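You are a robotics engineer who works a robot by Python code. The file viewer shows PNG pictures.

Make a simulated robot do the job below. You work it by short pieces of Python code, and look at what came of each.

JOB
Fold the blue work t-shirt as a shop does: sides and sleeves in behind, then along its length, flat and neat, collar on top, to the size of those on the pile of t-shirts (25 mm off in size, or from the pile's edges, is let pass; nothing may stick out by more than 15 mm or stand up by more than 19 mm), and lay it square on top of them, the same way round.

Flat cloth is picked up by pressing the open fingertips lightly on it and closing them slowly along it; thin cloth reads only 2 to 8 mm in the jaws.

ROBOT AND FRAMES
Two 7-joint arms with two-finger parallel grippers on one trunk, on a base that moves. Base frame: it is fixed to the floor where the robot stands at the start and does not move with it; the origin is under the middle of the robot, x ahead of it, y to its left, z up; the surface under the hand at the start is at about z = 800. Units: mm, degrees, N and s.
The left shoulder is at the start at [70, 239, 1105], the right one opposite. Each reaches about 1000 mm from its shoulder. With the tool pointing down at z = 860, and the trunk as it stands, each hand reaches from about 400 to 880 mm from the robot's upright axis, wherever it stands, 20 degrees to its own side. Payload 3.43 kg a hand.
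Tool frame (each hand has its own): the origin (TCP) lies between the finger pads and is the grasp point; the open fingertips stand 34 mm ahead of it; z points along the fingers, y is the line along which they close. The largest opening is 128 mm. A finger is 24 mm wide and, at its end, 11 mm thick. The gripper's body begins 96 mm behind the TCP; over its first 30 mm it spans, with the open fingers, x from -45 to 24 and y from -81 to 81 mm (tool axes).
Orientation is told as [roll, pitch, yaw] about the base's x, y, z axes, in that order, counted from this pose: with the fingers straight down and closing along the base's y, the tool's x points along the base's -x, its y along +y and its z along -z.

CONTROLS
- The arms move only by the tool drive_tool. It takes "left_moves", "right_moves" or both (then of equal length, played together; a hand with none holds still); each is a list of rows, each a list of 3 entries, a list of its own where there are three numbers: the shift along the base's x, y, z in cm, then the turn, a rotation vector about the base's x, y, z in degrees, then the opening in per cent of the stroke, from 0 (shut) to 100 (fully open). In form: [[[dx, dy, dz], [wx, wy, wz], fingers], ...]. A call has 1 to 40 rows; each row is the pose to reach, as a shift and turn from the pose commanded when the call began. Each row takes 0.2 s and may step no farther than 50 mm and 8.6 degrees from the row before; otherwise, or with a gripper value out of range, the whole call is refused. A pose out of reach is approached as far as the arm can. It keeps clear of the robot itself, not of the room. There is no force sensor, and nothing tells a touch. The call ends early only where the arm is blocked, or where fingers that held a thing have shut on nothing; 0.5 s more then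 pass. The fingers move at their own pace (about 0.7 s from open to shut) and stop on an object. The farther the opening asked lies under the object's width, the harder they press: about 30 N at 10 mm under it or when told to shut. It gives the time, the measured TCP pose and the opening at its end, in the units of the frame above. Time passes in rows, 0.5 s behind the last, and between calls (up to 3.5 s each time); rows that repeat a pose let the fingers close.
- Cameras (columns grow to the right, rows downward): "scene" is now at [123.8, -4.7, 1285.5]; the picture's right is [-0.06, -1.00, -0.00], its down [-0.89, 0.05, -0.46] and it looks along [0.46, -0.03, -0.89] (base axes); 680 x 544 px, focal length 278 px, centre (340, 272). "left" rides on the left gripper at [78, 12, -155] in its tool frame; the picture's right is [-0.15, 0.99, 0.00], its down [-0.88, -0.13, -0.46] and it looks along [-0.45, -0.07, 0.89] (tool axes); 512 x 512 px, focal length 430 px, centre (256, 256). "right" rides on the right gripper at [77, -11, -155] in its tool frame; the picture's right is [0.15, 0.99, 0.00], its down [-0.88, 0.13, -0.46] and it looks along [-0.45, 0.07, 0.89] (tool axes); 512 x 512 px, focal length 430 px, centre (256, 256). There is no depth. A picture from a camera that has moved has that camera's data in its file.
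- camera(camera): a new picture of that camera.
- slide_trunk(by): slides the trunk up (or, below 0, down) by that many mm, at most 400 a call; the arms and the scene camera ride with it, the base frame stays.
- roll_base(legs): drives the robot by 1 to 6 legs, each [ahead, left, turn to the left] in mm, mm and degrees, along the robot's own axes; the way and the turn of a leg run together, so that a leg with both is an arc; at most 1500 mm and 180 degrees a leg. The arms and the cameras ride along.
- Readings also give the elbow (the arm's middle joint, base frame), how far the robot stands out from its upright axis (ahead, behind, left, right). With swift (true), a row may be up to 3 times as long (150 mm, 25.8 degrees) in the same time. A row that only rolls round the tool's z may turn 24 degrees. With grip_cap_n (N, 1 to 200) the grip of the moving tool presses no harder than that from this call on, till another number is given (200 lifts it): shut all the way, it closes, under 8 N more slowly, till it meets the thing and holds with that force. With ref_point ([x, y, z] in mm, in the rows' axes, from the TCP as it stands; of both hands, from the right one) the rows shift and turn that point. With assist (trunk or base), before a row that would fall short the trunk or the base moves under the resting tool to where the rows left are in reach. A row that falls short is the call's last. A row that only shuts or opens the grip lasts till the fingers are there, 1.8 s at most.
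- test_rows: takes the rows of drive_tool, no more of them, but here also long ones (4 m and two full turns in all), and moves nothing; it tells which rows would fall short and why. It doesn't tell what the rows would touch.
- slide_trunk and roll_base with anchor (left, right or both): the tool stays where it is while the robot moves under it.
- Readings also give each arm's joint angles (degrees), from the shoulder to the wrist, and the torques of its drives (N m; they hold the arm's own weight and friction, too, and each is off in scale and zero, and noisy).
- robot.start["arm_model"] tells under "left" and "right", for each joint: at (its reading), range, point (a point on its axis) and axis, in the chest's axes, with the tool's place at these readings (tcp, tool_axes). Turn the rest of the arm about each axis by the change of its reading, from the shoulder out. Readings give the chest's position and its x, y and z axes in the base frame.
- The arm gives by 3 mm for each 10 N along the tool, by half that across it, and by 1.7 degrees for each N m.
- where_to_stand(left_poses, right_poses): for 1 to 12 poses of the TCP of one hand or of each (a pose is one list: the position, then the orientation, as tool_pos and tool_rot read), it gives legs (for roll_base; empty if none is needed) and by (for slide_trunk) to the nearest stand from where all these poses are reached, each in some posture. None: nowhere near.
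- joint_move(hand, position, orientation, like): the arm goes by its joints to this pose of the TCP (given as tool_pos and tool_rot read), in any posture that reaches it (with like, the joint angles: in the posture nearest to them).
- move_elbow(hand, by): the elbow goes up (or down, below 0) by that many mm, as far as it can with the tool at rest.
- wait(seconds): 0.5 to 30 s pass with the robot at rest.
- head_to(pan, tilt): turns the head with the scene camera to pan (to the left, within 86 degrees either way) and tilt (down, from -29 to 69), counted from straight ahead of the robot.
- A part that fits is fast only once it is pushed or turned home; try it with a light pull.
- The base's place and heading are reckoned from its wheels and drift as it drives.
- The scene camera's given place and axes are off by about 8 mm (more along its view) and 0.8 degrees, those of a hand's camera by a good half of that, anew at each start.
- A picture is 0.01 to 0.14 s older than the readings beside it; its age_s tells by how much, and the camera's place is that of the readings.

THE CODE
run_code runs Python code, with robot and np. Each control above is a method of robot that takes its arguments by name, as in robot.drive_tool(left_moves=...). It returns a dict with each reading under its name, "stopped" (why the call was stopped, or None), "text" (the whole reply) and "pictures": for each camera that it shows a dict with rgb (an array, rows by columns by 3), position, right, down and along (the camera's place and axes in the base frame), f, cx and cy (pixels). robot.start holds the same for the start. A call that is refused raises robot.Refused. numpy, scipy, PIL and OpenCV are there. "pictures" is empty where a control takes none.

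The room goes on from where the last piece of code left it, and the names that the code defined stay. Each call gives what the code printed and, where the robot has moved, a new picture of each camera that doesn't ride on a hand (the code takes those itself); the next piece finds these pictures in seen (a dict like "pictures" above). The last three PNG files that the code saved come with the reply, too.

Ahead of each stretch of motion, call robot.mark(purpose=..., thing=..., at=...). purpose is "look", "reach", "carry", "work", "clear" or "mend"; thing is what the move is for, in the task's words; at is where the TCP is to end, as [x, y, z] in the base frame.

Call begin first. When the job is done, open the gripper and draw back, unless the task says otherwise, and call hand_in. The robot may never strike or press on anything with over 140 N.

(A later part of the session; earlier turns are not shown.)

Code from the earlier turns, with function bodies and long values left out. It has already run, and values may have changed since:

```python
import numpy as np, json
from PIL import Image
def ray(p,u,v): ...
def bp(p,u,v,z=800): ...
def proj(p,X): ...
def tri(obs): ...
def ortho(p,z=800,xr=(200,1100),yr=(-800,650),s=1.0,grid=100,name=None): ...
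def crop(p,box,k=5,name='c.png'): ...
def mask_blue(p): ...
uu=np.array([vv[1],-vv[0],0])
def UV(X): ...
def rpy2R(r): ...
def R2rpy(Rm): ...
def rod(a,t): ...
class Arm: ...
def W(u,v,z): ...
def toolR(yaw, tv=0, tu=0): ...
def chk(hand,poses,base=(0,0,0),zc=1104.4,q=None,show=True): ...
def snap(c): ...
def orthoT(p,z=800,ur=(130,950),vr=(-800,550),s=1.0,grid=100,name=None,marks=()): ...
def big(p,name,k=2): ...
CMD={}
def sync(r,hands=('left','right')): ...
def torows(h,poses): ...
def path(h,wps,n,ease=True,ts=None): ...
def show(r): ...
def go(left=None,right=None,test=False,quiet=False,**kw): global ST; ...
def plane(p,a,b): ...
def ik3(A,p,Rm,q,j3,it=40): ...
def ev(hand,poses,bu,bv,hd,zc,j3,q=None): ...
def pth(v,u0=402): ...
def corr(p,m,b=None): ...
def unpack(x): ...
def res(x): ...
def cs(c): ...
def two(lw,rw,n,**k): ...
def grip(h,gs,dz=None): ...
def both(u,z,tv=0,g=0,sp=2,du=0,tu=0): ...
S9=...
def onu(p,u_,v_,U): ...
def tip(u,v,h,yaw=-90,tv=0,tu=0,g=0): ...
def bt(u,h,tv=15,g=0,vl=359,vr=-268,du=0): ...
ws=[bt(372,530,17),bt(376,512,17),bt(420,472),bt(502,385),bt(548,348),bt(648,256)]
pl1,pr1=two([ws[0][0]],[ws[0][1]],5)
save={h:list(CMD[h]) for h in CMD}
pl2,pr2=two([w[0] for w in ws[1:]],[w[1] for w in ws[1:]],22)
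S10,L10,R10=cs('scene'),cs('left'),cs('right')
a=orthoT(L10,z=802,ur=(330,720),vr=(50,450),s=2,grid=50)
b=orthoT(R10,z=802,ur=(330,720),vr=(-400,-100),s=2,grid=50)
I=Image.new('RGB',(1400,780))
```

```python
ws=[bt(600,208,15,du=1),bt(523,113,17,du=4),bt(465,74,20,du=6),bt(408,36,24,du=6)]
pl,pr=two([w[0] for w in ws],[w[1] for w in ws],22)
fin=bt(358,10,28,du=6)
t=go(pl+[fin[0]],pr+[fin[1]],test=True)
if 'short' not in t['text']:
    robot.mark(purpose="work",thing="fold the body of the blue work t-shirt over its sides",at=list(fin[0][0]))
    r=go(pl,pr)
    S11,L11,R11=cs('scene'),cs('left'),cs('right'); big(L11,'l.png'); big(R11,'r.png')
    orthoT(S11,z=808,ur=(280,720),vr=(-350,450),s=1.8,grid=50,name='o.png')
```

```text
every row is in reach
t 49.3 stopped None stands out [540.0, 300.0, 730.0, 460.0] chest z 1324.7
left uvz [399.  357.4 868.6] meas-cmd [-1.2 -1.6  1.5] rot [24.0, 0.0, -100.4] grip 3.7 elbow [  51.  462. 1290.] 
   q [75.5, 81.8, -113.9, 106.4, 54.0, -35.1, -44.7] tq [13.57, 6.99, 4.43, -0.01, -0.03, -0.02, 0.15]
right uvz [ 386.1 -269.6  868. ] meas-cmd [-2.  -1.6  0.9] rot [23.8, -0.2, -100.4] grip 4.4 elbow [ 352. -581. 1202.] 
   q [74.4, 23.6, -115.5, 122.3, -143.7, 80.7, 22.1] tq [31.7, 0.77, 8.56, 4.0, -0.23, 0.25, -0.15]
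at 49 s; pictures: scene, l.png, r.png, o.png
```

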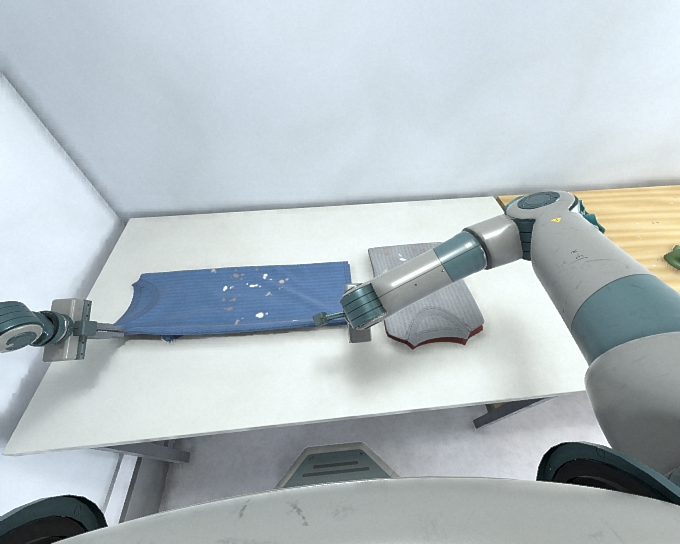

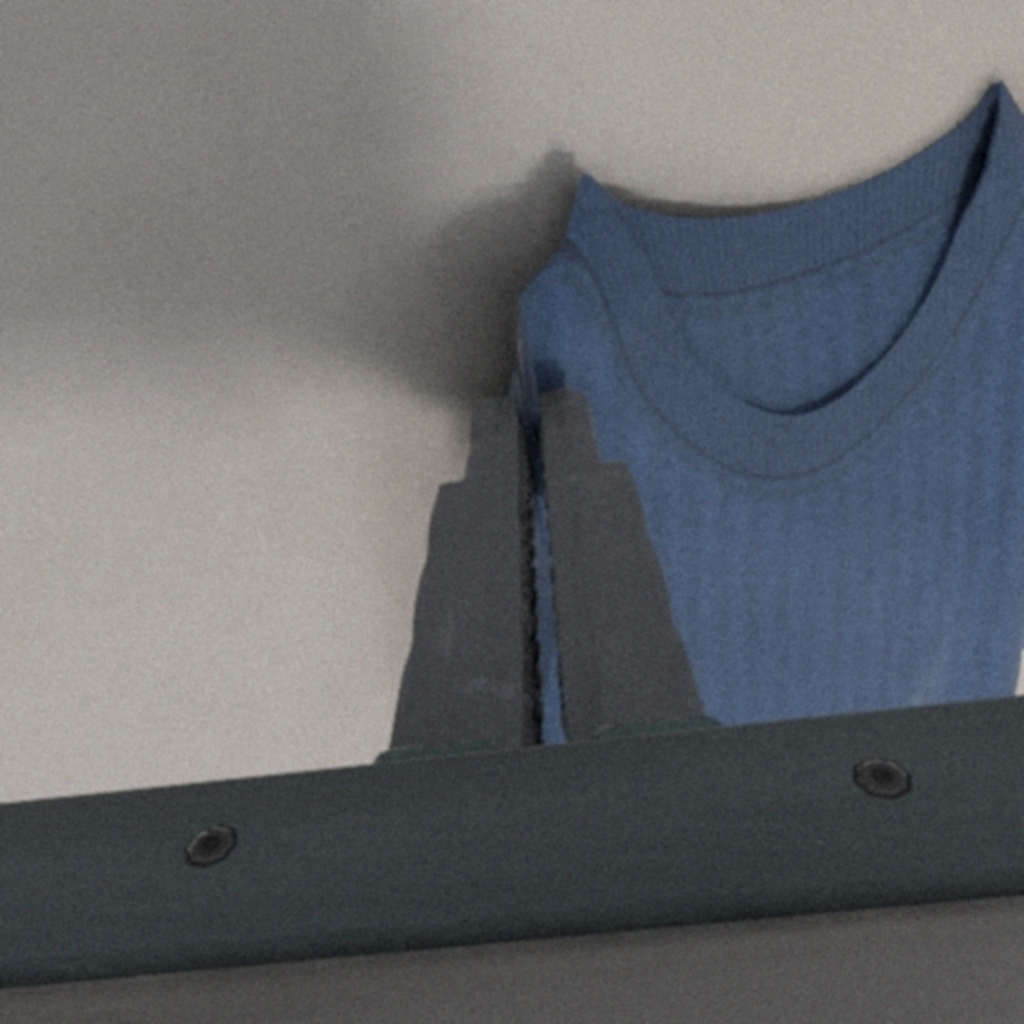

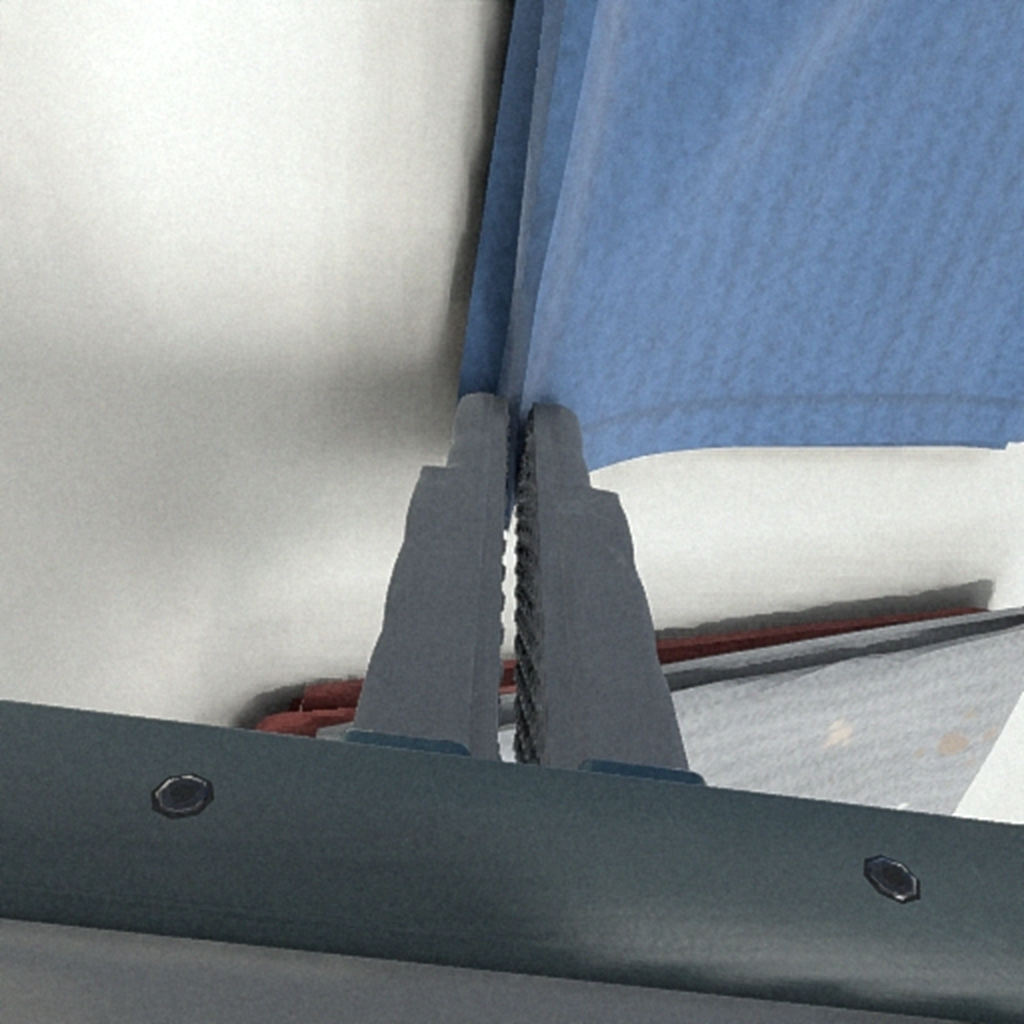

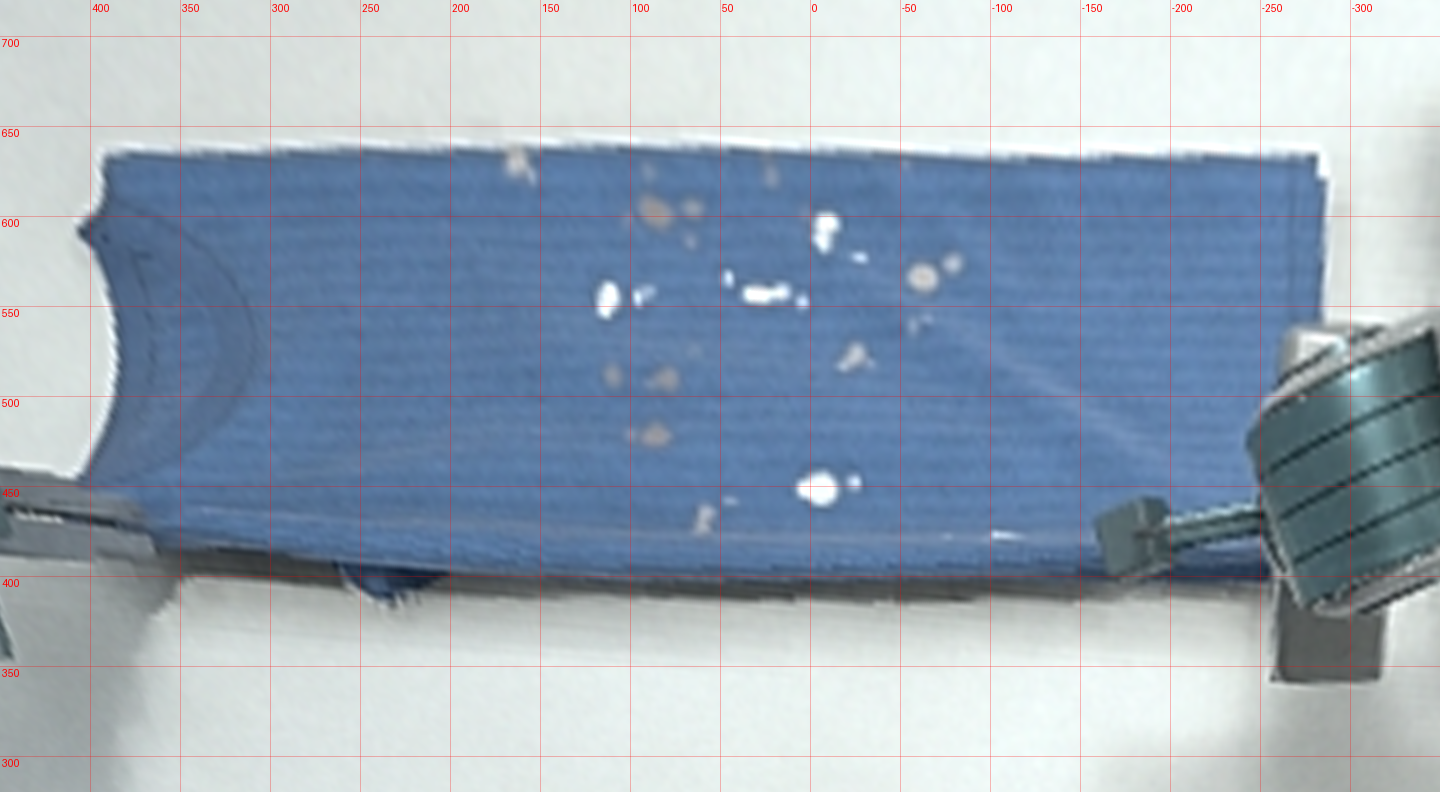

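```python
wl=[tip(388,359,20,tv=27),tip(369,359,8,tv=30)]; wr=[tip(374,-268,20,tv=27),tip(353,-268,8,tv=30)]
pl,pr=two(wl,wr,8)
t=go(pl,pr,test=True)
if 'short' not in t['text']:
    robot.mark(purpose="work",thing="fold the body of the blue work t-shirt over its sides",at=list(wl[-1][0]))
    r=go(pl,pr)
    S12,L12,R12=cs('scene'),cs('left'),cs('right'); big(L12,'l.png'); big(R12,'r.png')
    orthoT(S12,z=808,ur=(280,720),vr=(-350,450),s=1.8,grid=50,name='o.png')
```

```text
every row is in reach
t 51.5 stopped None stands out [530.0, 300.0, 740.0, 450.0] chest z 1324.9
left uvz [351.1 357.1 839.9] meas-cmd [-0.9 -1.9  2.5] rot [30.1, -0.1, -100.6] grip 3.7 elbow [  20.  467. 1287.] 
   q [65.3, 85.4, -113.5, 110.5, 26.3, -26.8, -21.9] tq [11.14, 11.18, 3.37, 0.23, -0.05, -0.32, 0.1]
right uvz [ 334.  -270.   838.9] meas-cmd [-2.  -2.   1.5] rot [30.1, 0.1, -100.5] grip 4.4 elbow [ 337. -568. 1152.] 
   q [67.3, 21.5, -120.7, 126.9, -158.4, 89.7, 30.7] tq [26.83, 0.69, 7.38, 5.43, -0.01, 0.24, -0.15]
at 51 s; pictures: scene, l.png, r.png, o.png
```

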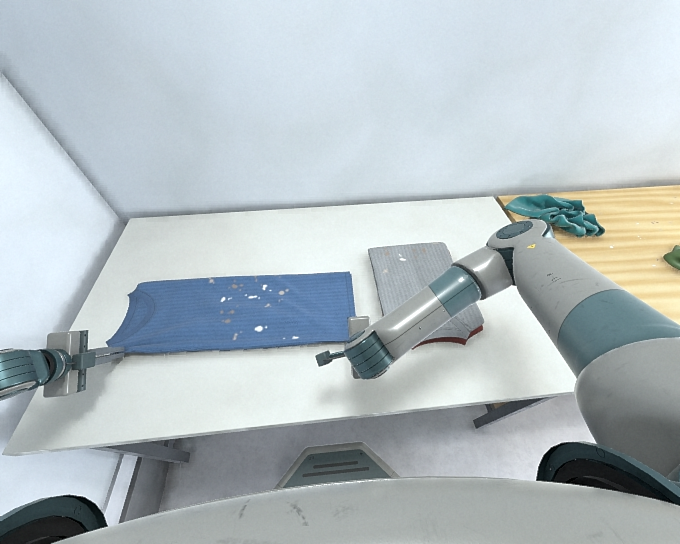

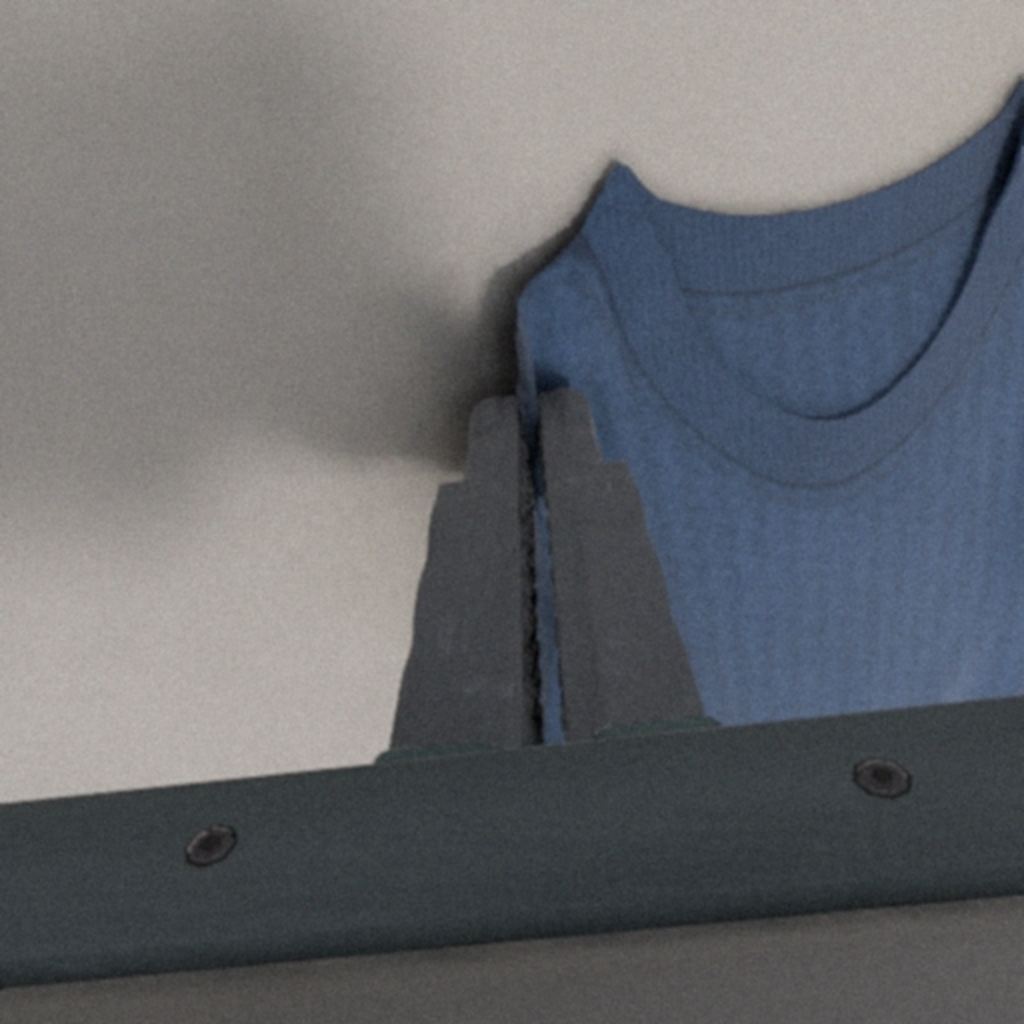

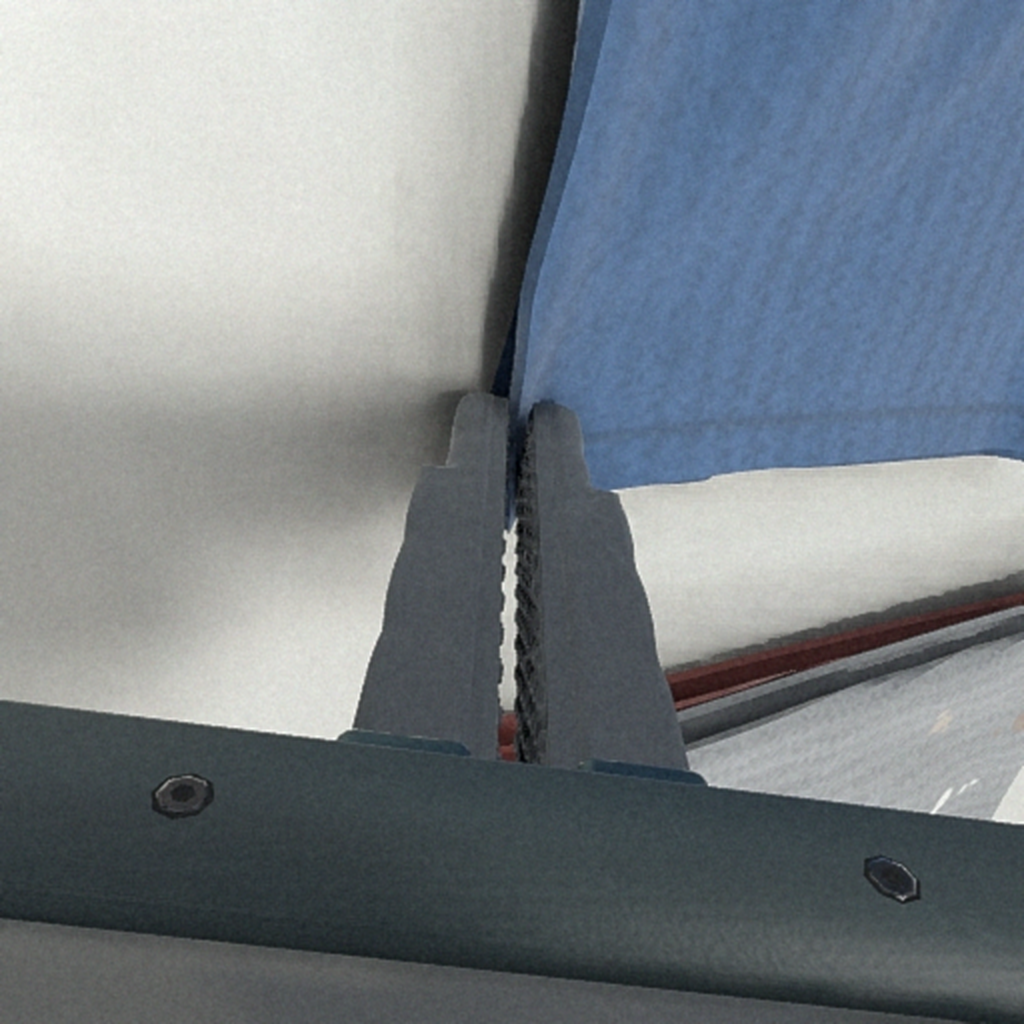

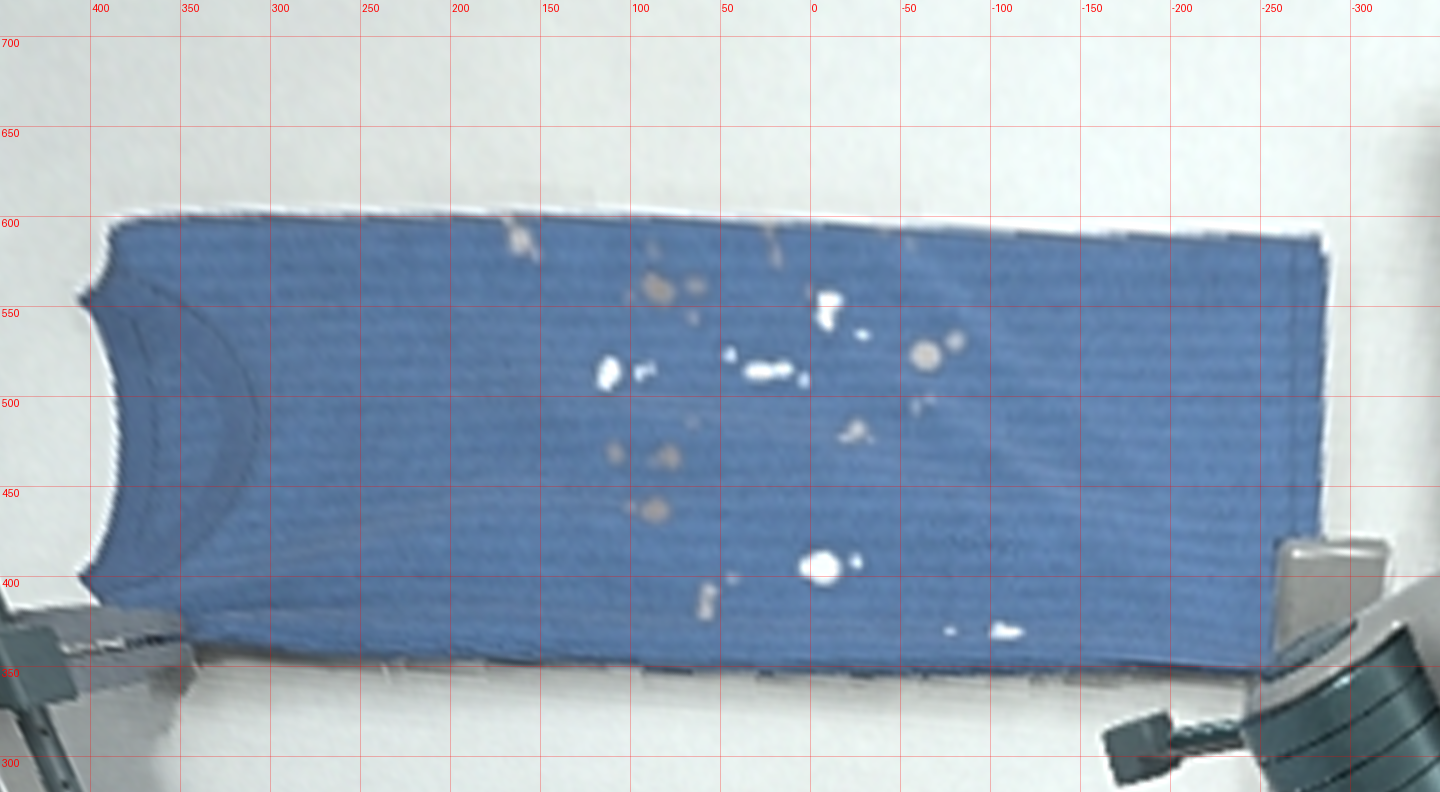

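```python
wl=[tip(392,359,38,tv=25),tip(480,359,128,tv=18),tip(575,359,228,tv=15),tip(592,359,264,tv=15)]
wr=[tip(376,-268,38,tv=25),tip(463,-268,128,tv=18),tip(556,-268,228,tv=15),tip(574,-268,264,tv=15)]
pl,pr=two(wl,wr,19)
t=go(pl,pr,test=True)
if 'short' not in t['text']:
    robot.mark(purpose="mend",thing="far side fold of the blue work t-shirt, too narrow",at=list(wl[-1][0]))
    r=go(pl,pr)
    S13,L13,R13=cs('scene'),cs('left'),cs('right'); big(L13,'l.png'); big(R13,'r.png')
    orthoT(S13,z=802,ur=(280,720),vr=(-350,450),s=1.8,grid=50,name='o.png')
```

```text
every row is in reach
t 55.8 stopped None stands out [720.0, 300.0, 680.0, 460.0] chest z 1325.6
left uvz [ 582.6  357.7 1098.3] meas-cmd [-0.6 -1.3  1.5] rot [15.4, -0.1, -100.7] grip 3.7 elbow [ 181.  413. 1351.] 
   q [98.6, 64.1, -102.6, 79.9, 90.2, -70.8, -73.9] tq [24.81, -2.18, 6.09, -1.59, -0.06, -0.1, 0.17]
right uvz [ 563.6 -269.9 1097.4] meas-cmd [-1.6 -1.9  0.6] rot [15.2, 0.1, -100.4] grip 4.1 elbow [ 368. -583. 1370.] 
   q [97.0, 24.2, -99.7, 98.3, -99.7, 78.0, -14.4] tq [41.3, 0.31, 11.41, -1.62, -0.28, 0.05, -0.2]
at 57 s; pictures: scene, l.png, r.png, o.png
```

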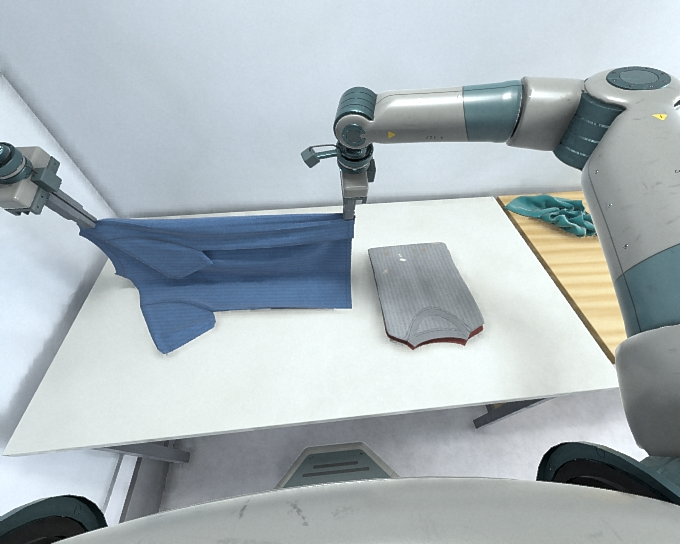

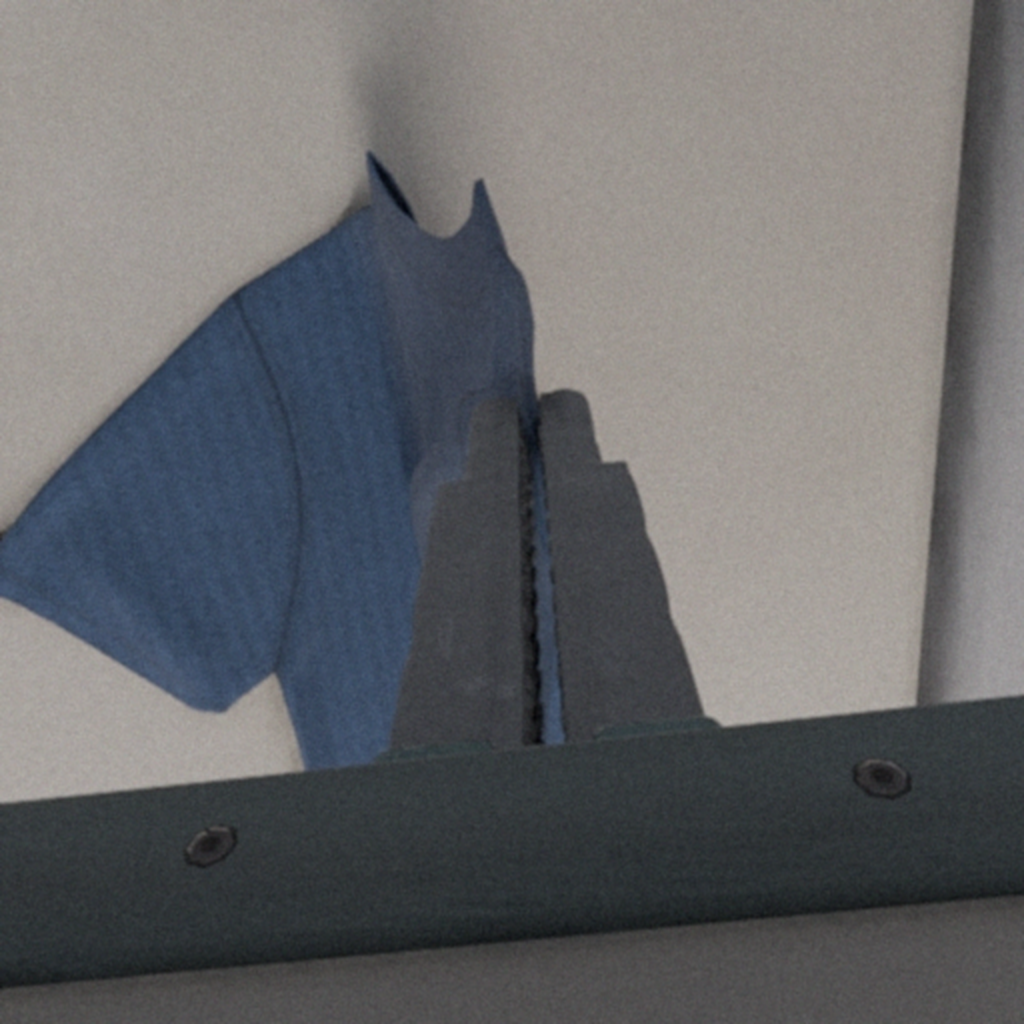

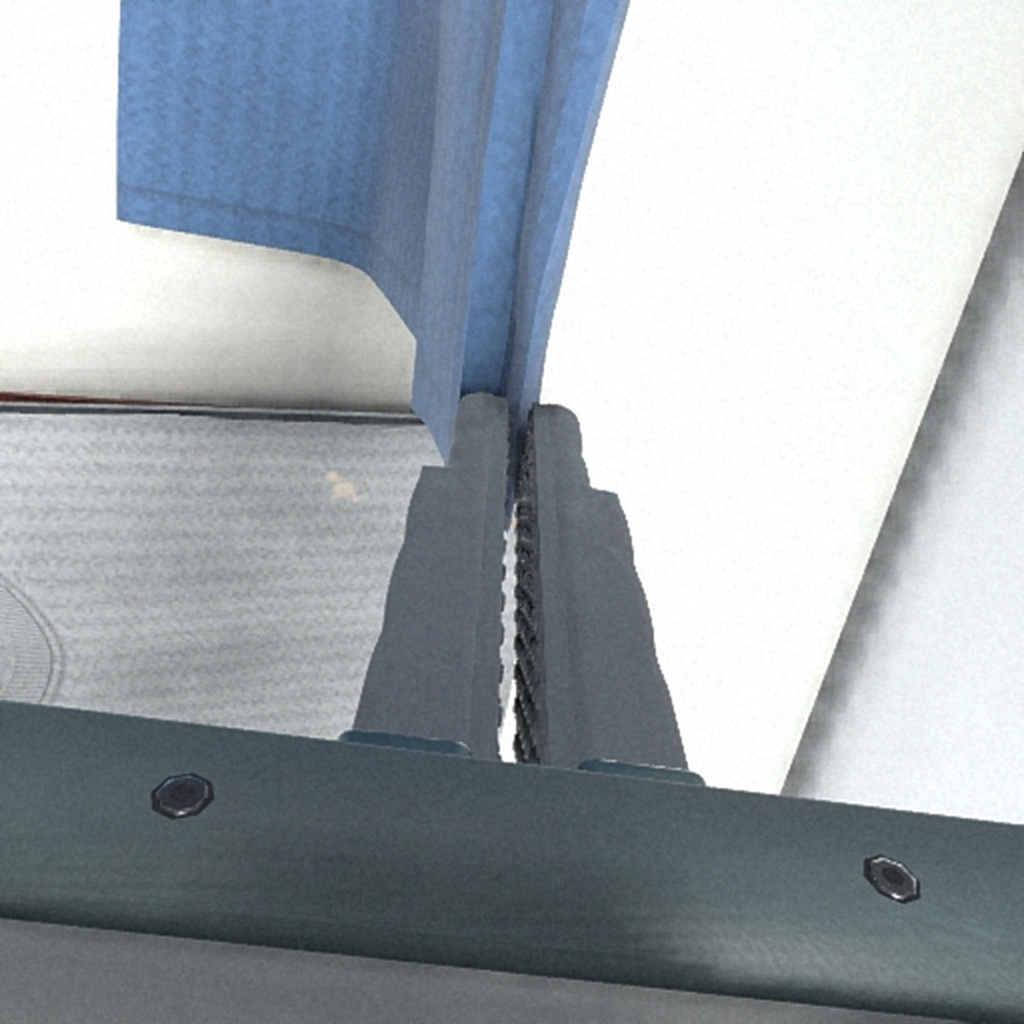

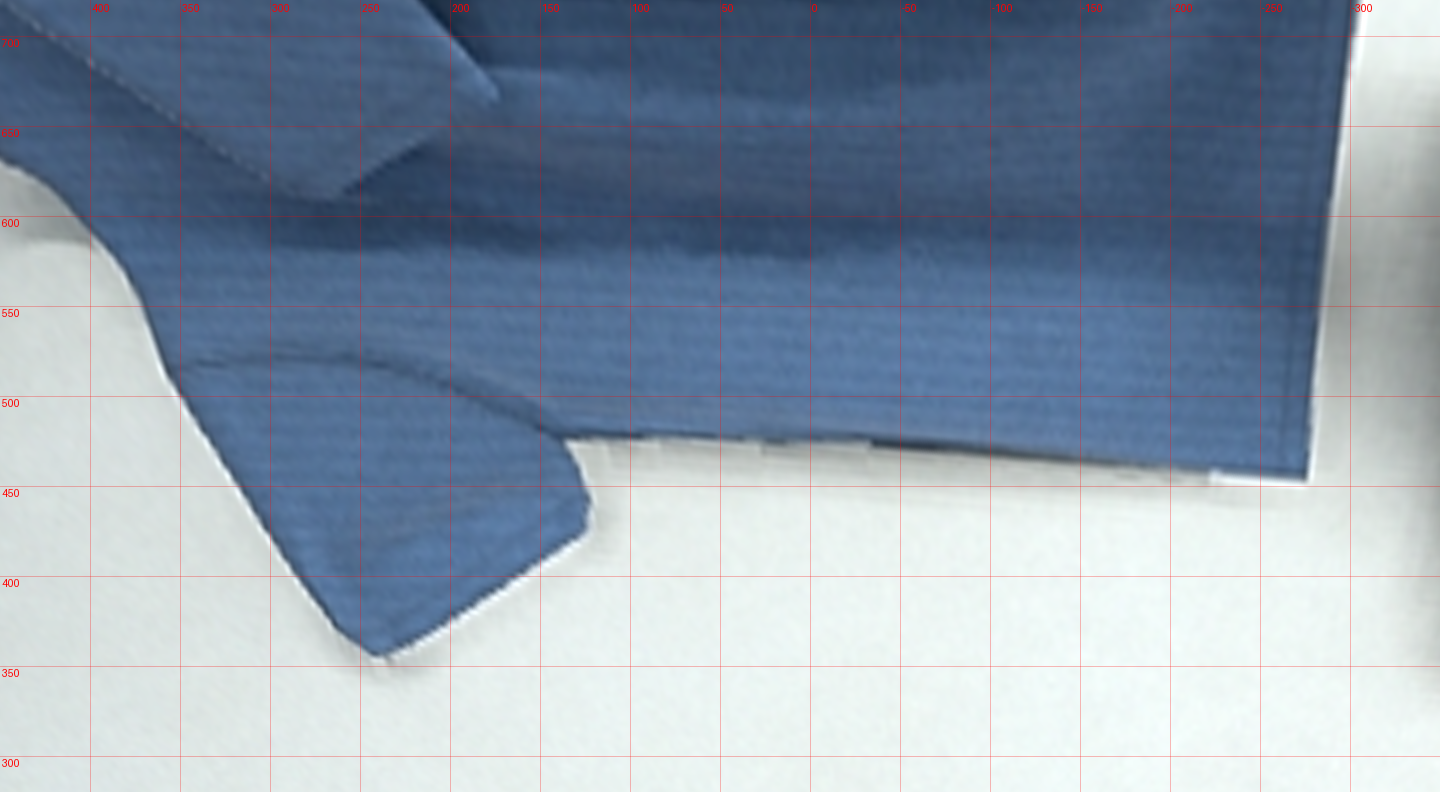

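```python
wl=[tip(567,359,243,tv=15),tip(524,359,200,tv=15),tip(438,359,110,tv=17),tip(372,359,40,tv=21),tip(330,359,9,tv=24)]
wr=[tip(542,-268,243,tv=15),tip(497,-268,200,tv=15),tip(410,-268,110,tv=17),tip(344,-268,40,tv=20),tip(302,-268,9,tv=22)]
pl,pr=two(wl,wr,26)
t=go(pl,pr,test=True)
if 'short' not in t['text']:
    robot.mark(purpose="work",thing="fold the body of the blue work t-shirt over its sides",at=list(wl[-1][0]))
    r=go(pl,pr)
    S14,L14,R14=cs('scene'),cs('left'),cs('right'); big(L14,'l.png'); big(R14,'r.png')
    orthoT(S14,z=808,ur=(230,670),vr=(-350,450),s=1.8,grid=50,name='o.png')
```

```text
every row is in reach
t 63.0 stopped None stands out [540.0, 300.0, 740.0, 440.0] chest z 1324.0
left uvz [315.  357.8 842.3] meas-cmd [-1.2 -1.2  2.2] rot [23.8, -0.3, -100.7] grip 3.7 elbow [1.000e+00 4.690e+02 1.296e+03] 
   q [69.3, 88.2, -116.5, 113.2, 39.6, -30.4, -34.6] tq [8.56, 8.76, 2.82, 1.37, 0.07, -0.5, 0.04]
right uvz [ 287.2 -270.1  842.3] meas-cmd [-2.  -2.1  1.8] rot [22.0, -0.1, -100.5] grip 4.4 elbow [ 341. -563. 1156.] 
   q [68.1, 20.8, -120.7, 131.0, -150.6, 89.4, 32.9] tq [26.32, 1.21, 6.17, 5.5, 0.06, 0.16, -0.07]
at 63 s; pictures: scene, l.png, r.png, o.png
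```

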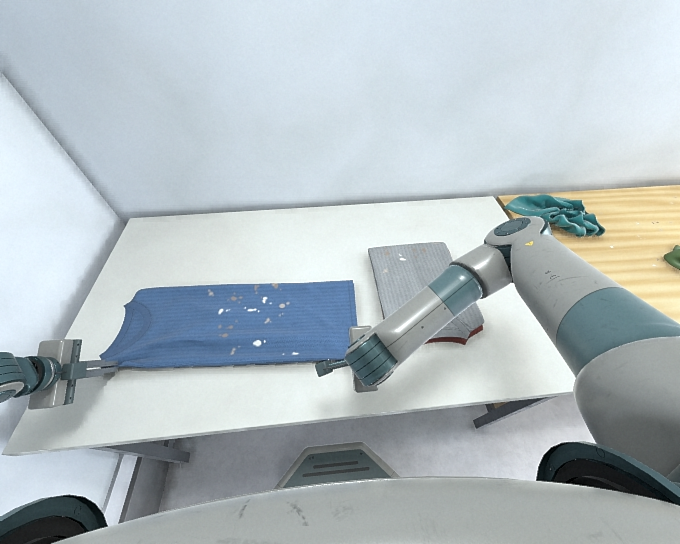

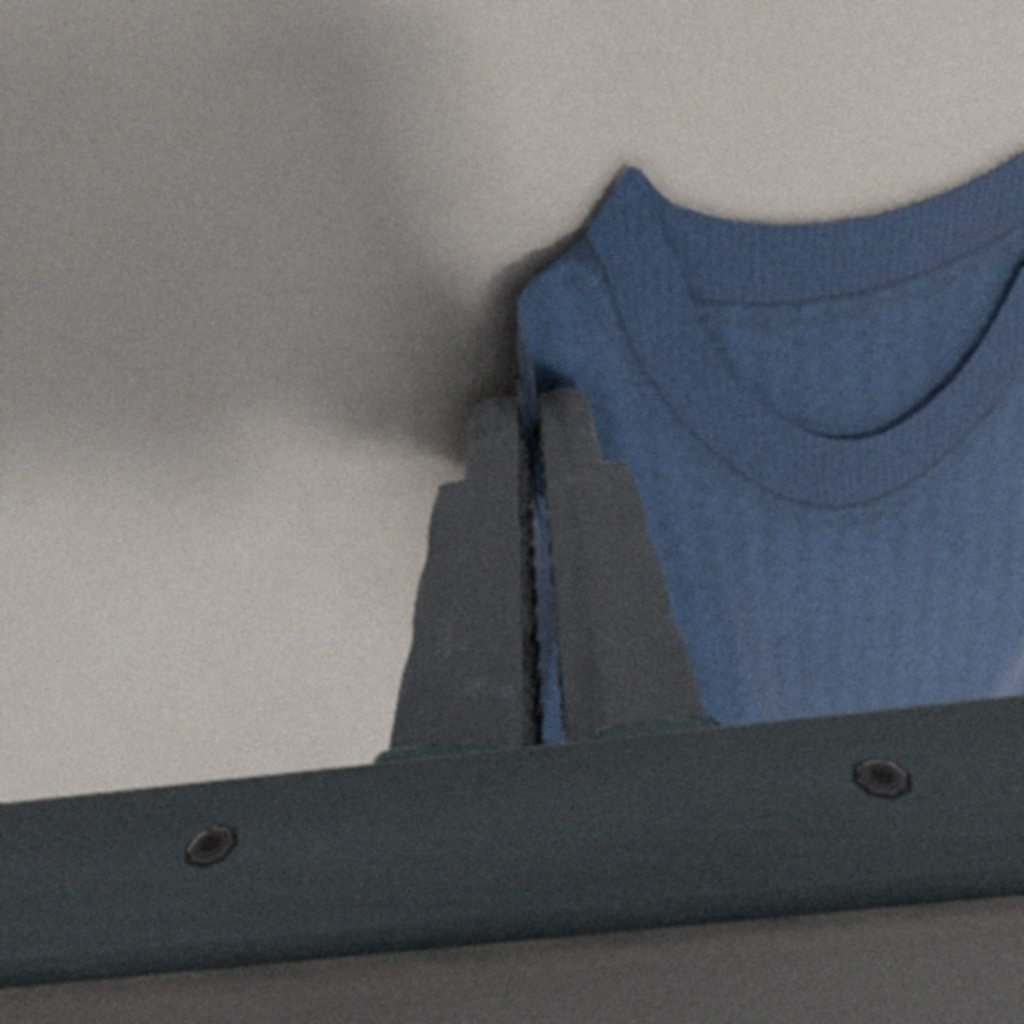

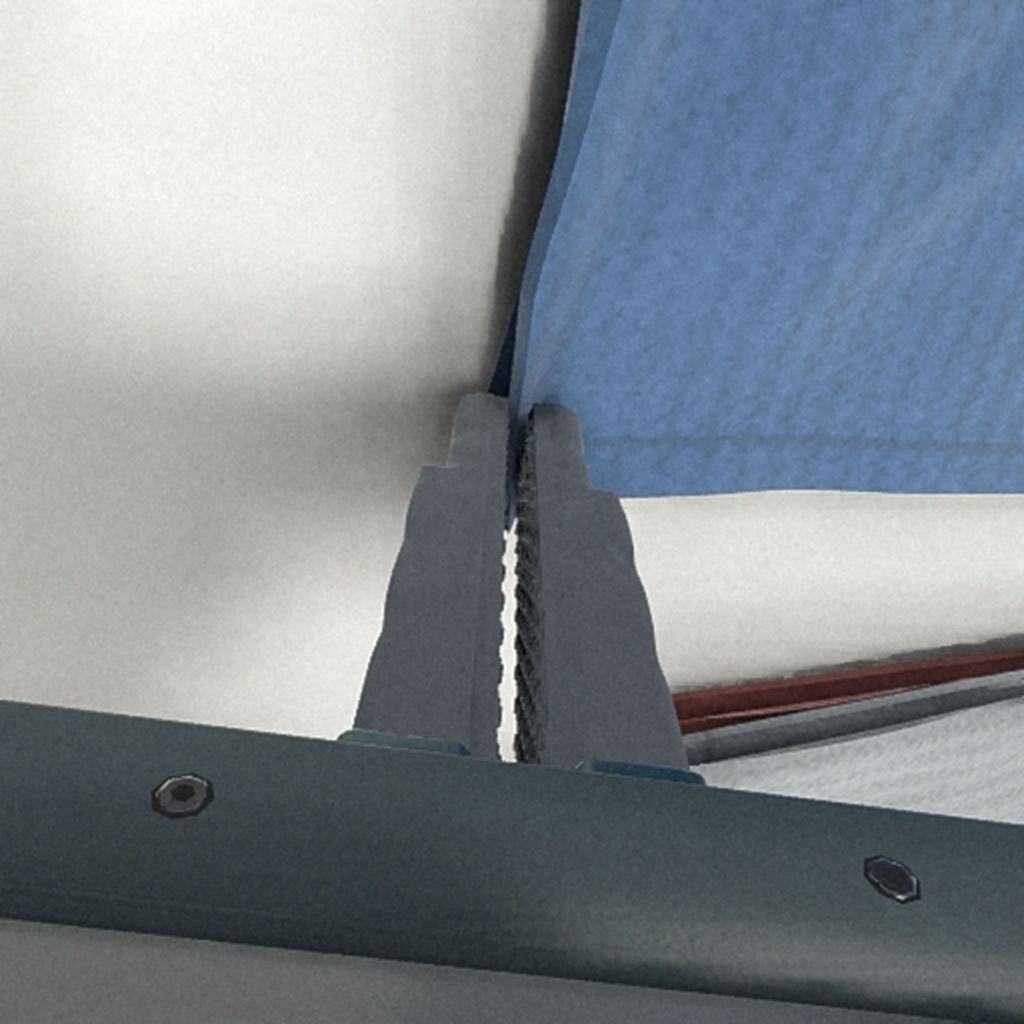

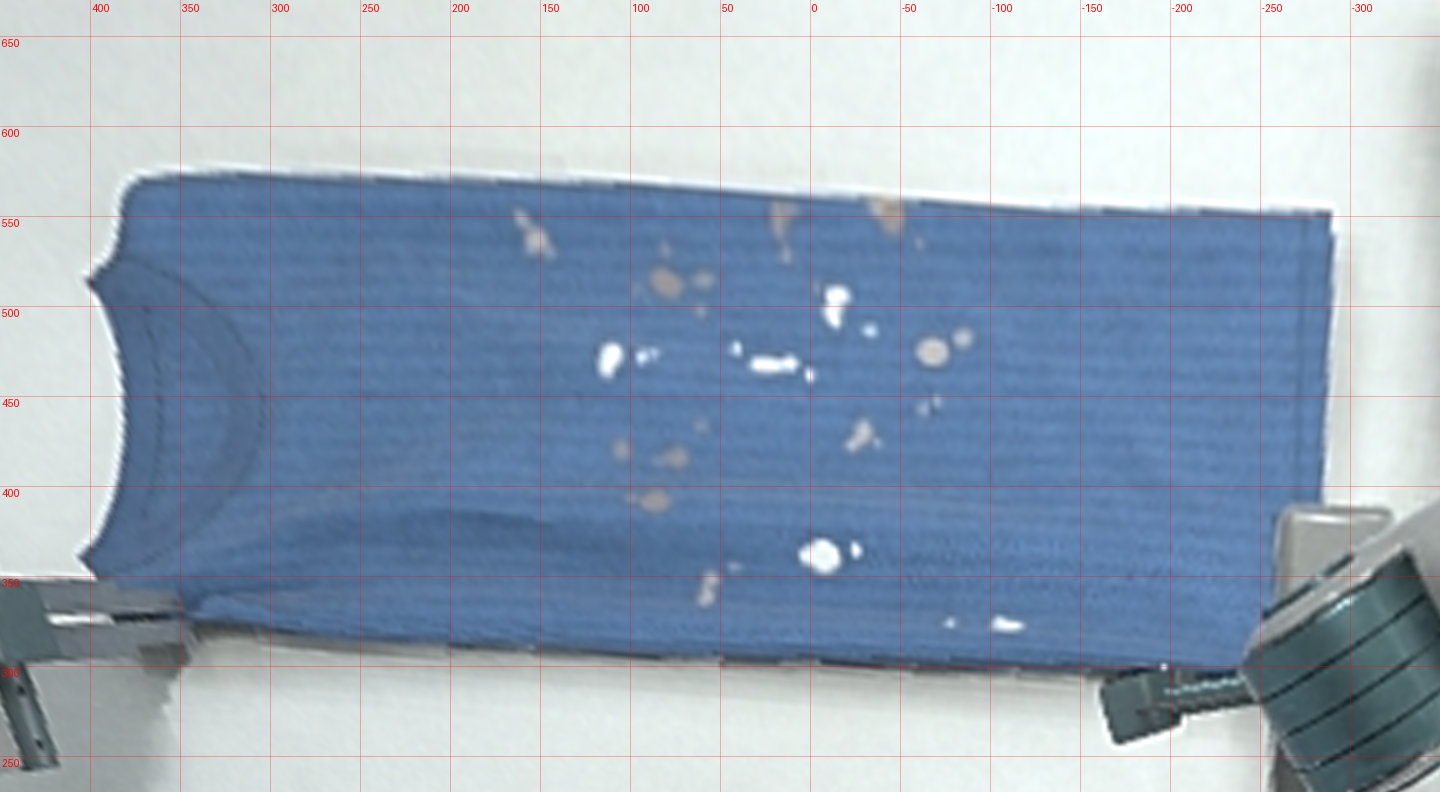

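```python
wl=[tip(324,359,8,tv=24,g=0),tip(320,359,10,tv=20,g=20),tip(312,359,9,tv=10,g=42)]
wr=[tip(296,-268,8,tv=22,g=0),tip(292,-268,10,tv=19,g=20),tip(284,-268,9,tv=10,g=42)]
pl,pr=two(wl,wr,7,ts=[0,.28,.6,1],ease=False)
t=go(pl,pr,test=True)
if 'short' not in t['text']:
    robot.mark(purpose="clear",thing="blue work t-shirt, near fold",at=list(wl[-1][0]))
    r=go(pl,pr)
    S15,L15,R15=cs('scene'),cs('left'),cs('right'); big(L15,'l.png'); big(R15,'r.png')
    orthoT(S15,z=808,ur=(230,670),vr=(-350,450),s=1.8,grid=50,name='o.png')
```

```text
every row is in reach
t 65.6 stopped None stands out [540.0, 300.0, 740.0, 460.0] chest z 1323.9
left uvz [305.1 357.7 844.1] meas-cmd [-1.  -1.3  1.6] rot [10.0, -0.2, -100.6] grip 42.1 elbow [  23.  467. 1293.] 
   q [72.5, 85.4, -113.9, 110.4, 63.9, -43.9, -53.3] tq [11.86, 8.24, 3.49, 1.03, 0.18, -0.17, 0.08]
right uvz [ 276.7 -269.8  843.1] meas-cmd [-1.4 -1.8  0.6] rot [10.3, -0.1, -100.5] grip 42.6 elbow [ 343. -576. 1172.] 
   q [70.1, 22.8, -116.8, 128.7, -136.4, 81.4, 26.4] tq [28.58, 0.39, 8.83, 4.84, -0.11, -0.1, -0.12]
at 66 s; pictures: scene, l.png, r.png, o.png
```

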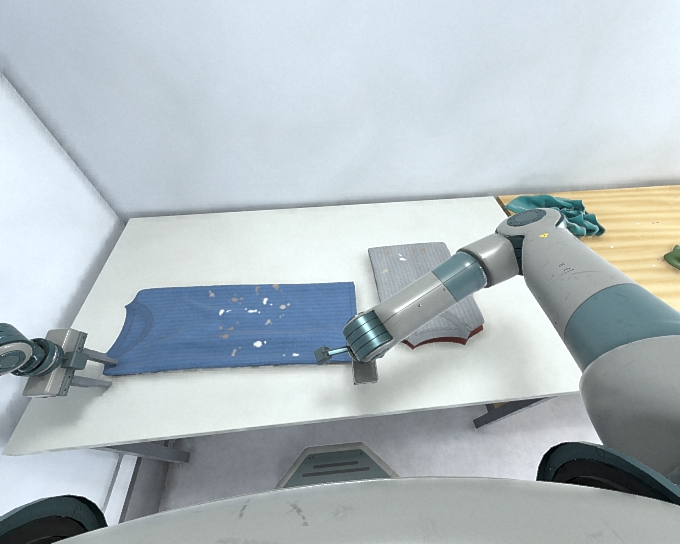

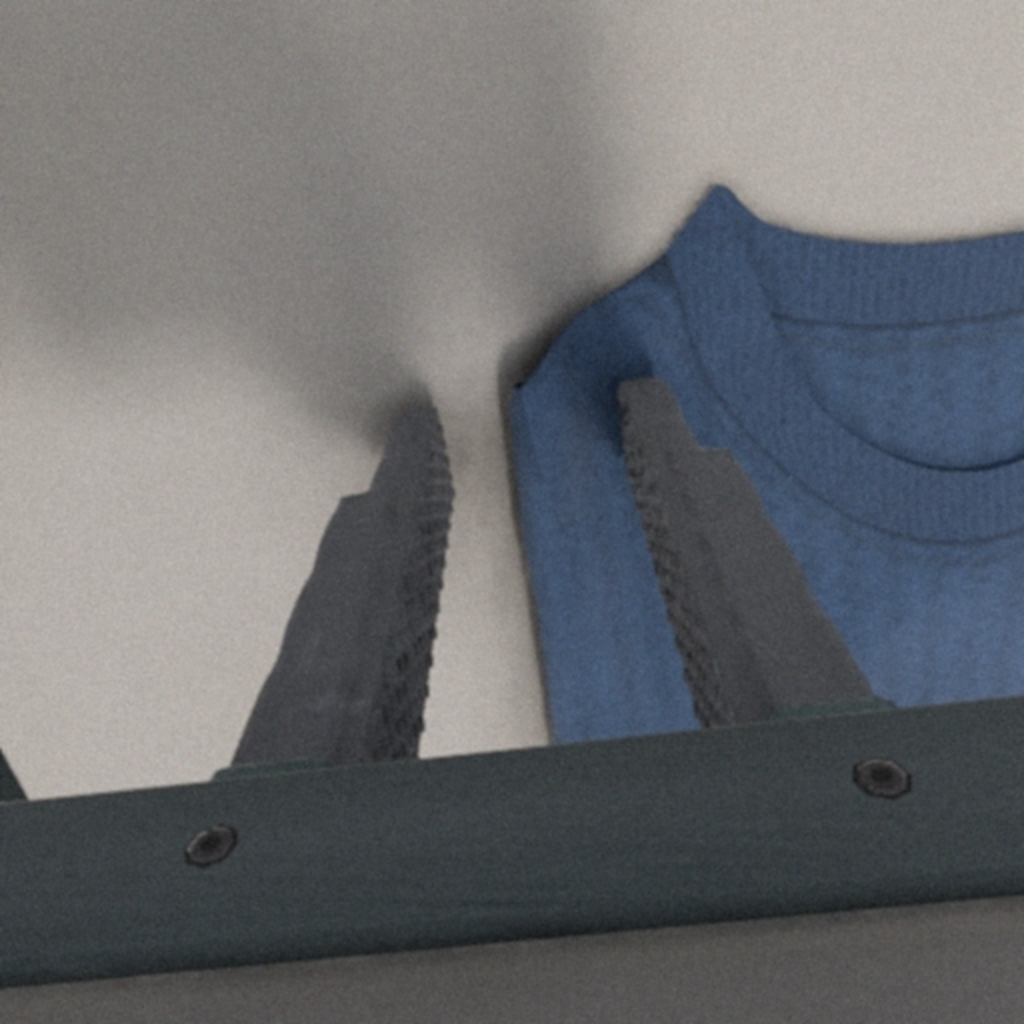

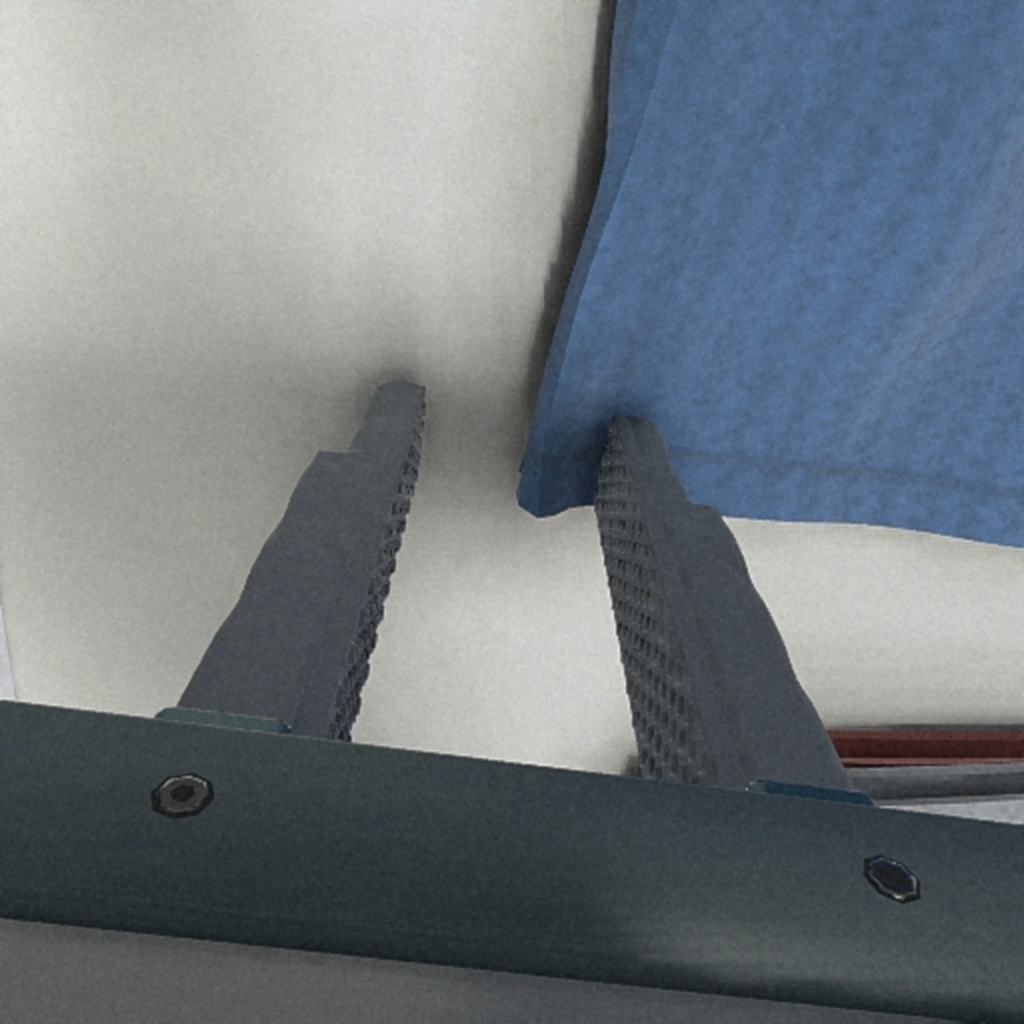

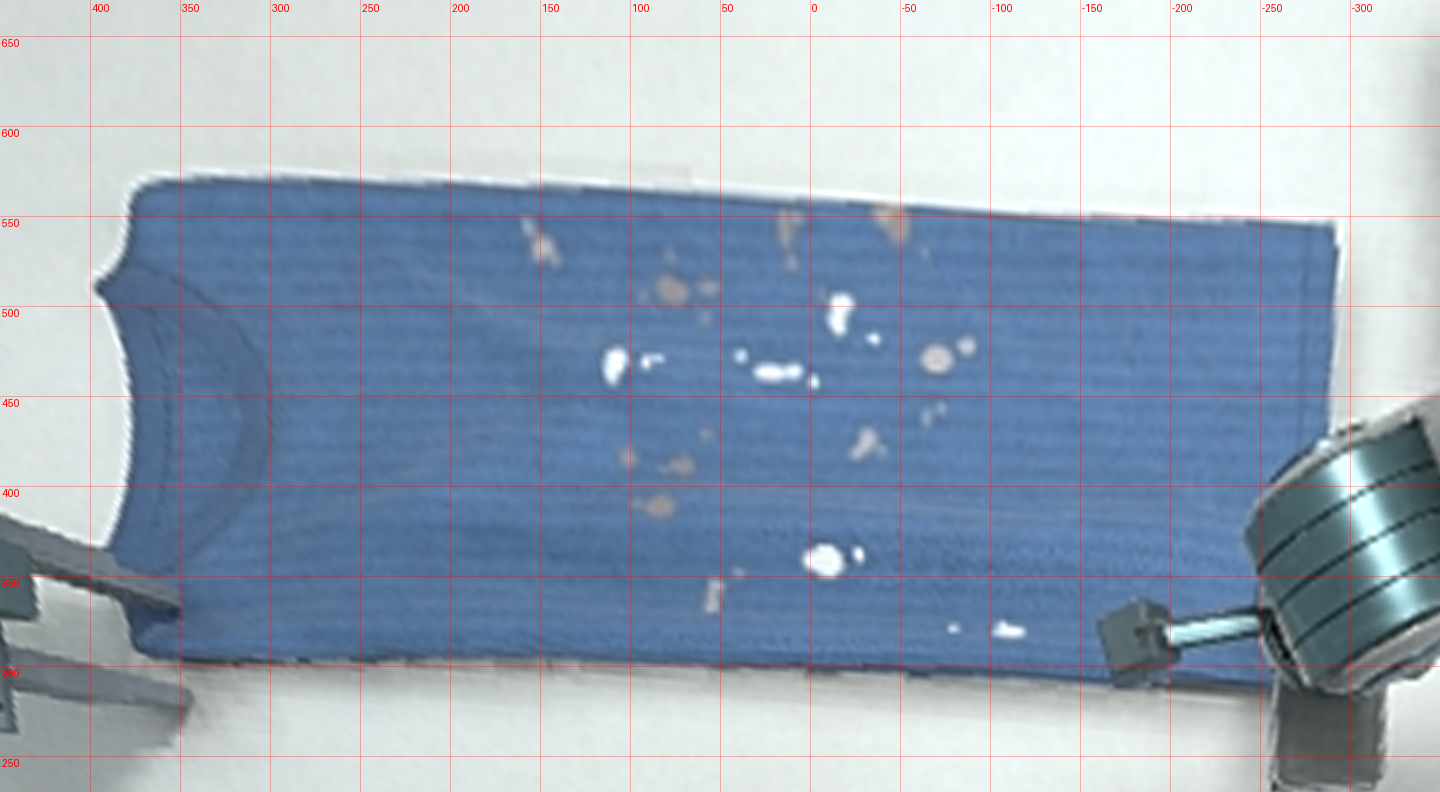

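```python
import shutil, sys, scipy
print([ (x,shutil.which(x)) for x in('gcc','cc','g++','clang','tcc')], sys.version, scipy.__version__, np.__version__)
try:
    import mujoco; print(mujoco.__version__)
except Exception as e: print('ERR',e)
crop(S15,(90,270,370,390),5,'c1.png')
```

```text
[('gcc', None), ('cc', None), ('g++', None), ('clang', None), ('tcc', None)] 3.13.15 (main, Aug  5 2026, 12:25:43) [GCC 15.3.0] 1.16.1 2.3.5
3.10.0
at 66 s; pictures: c1.png
```

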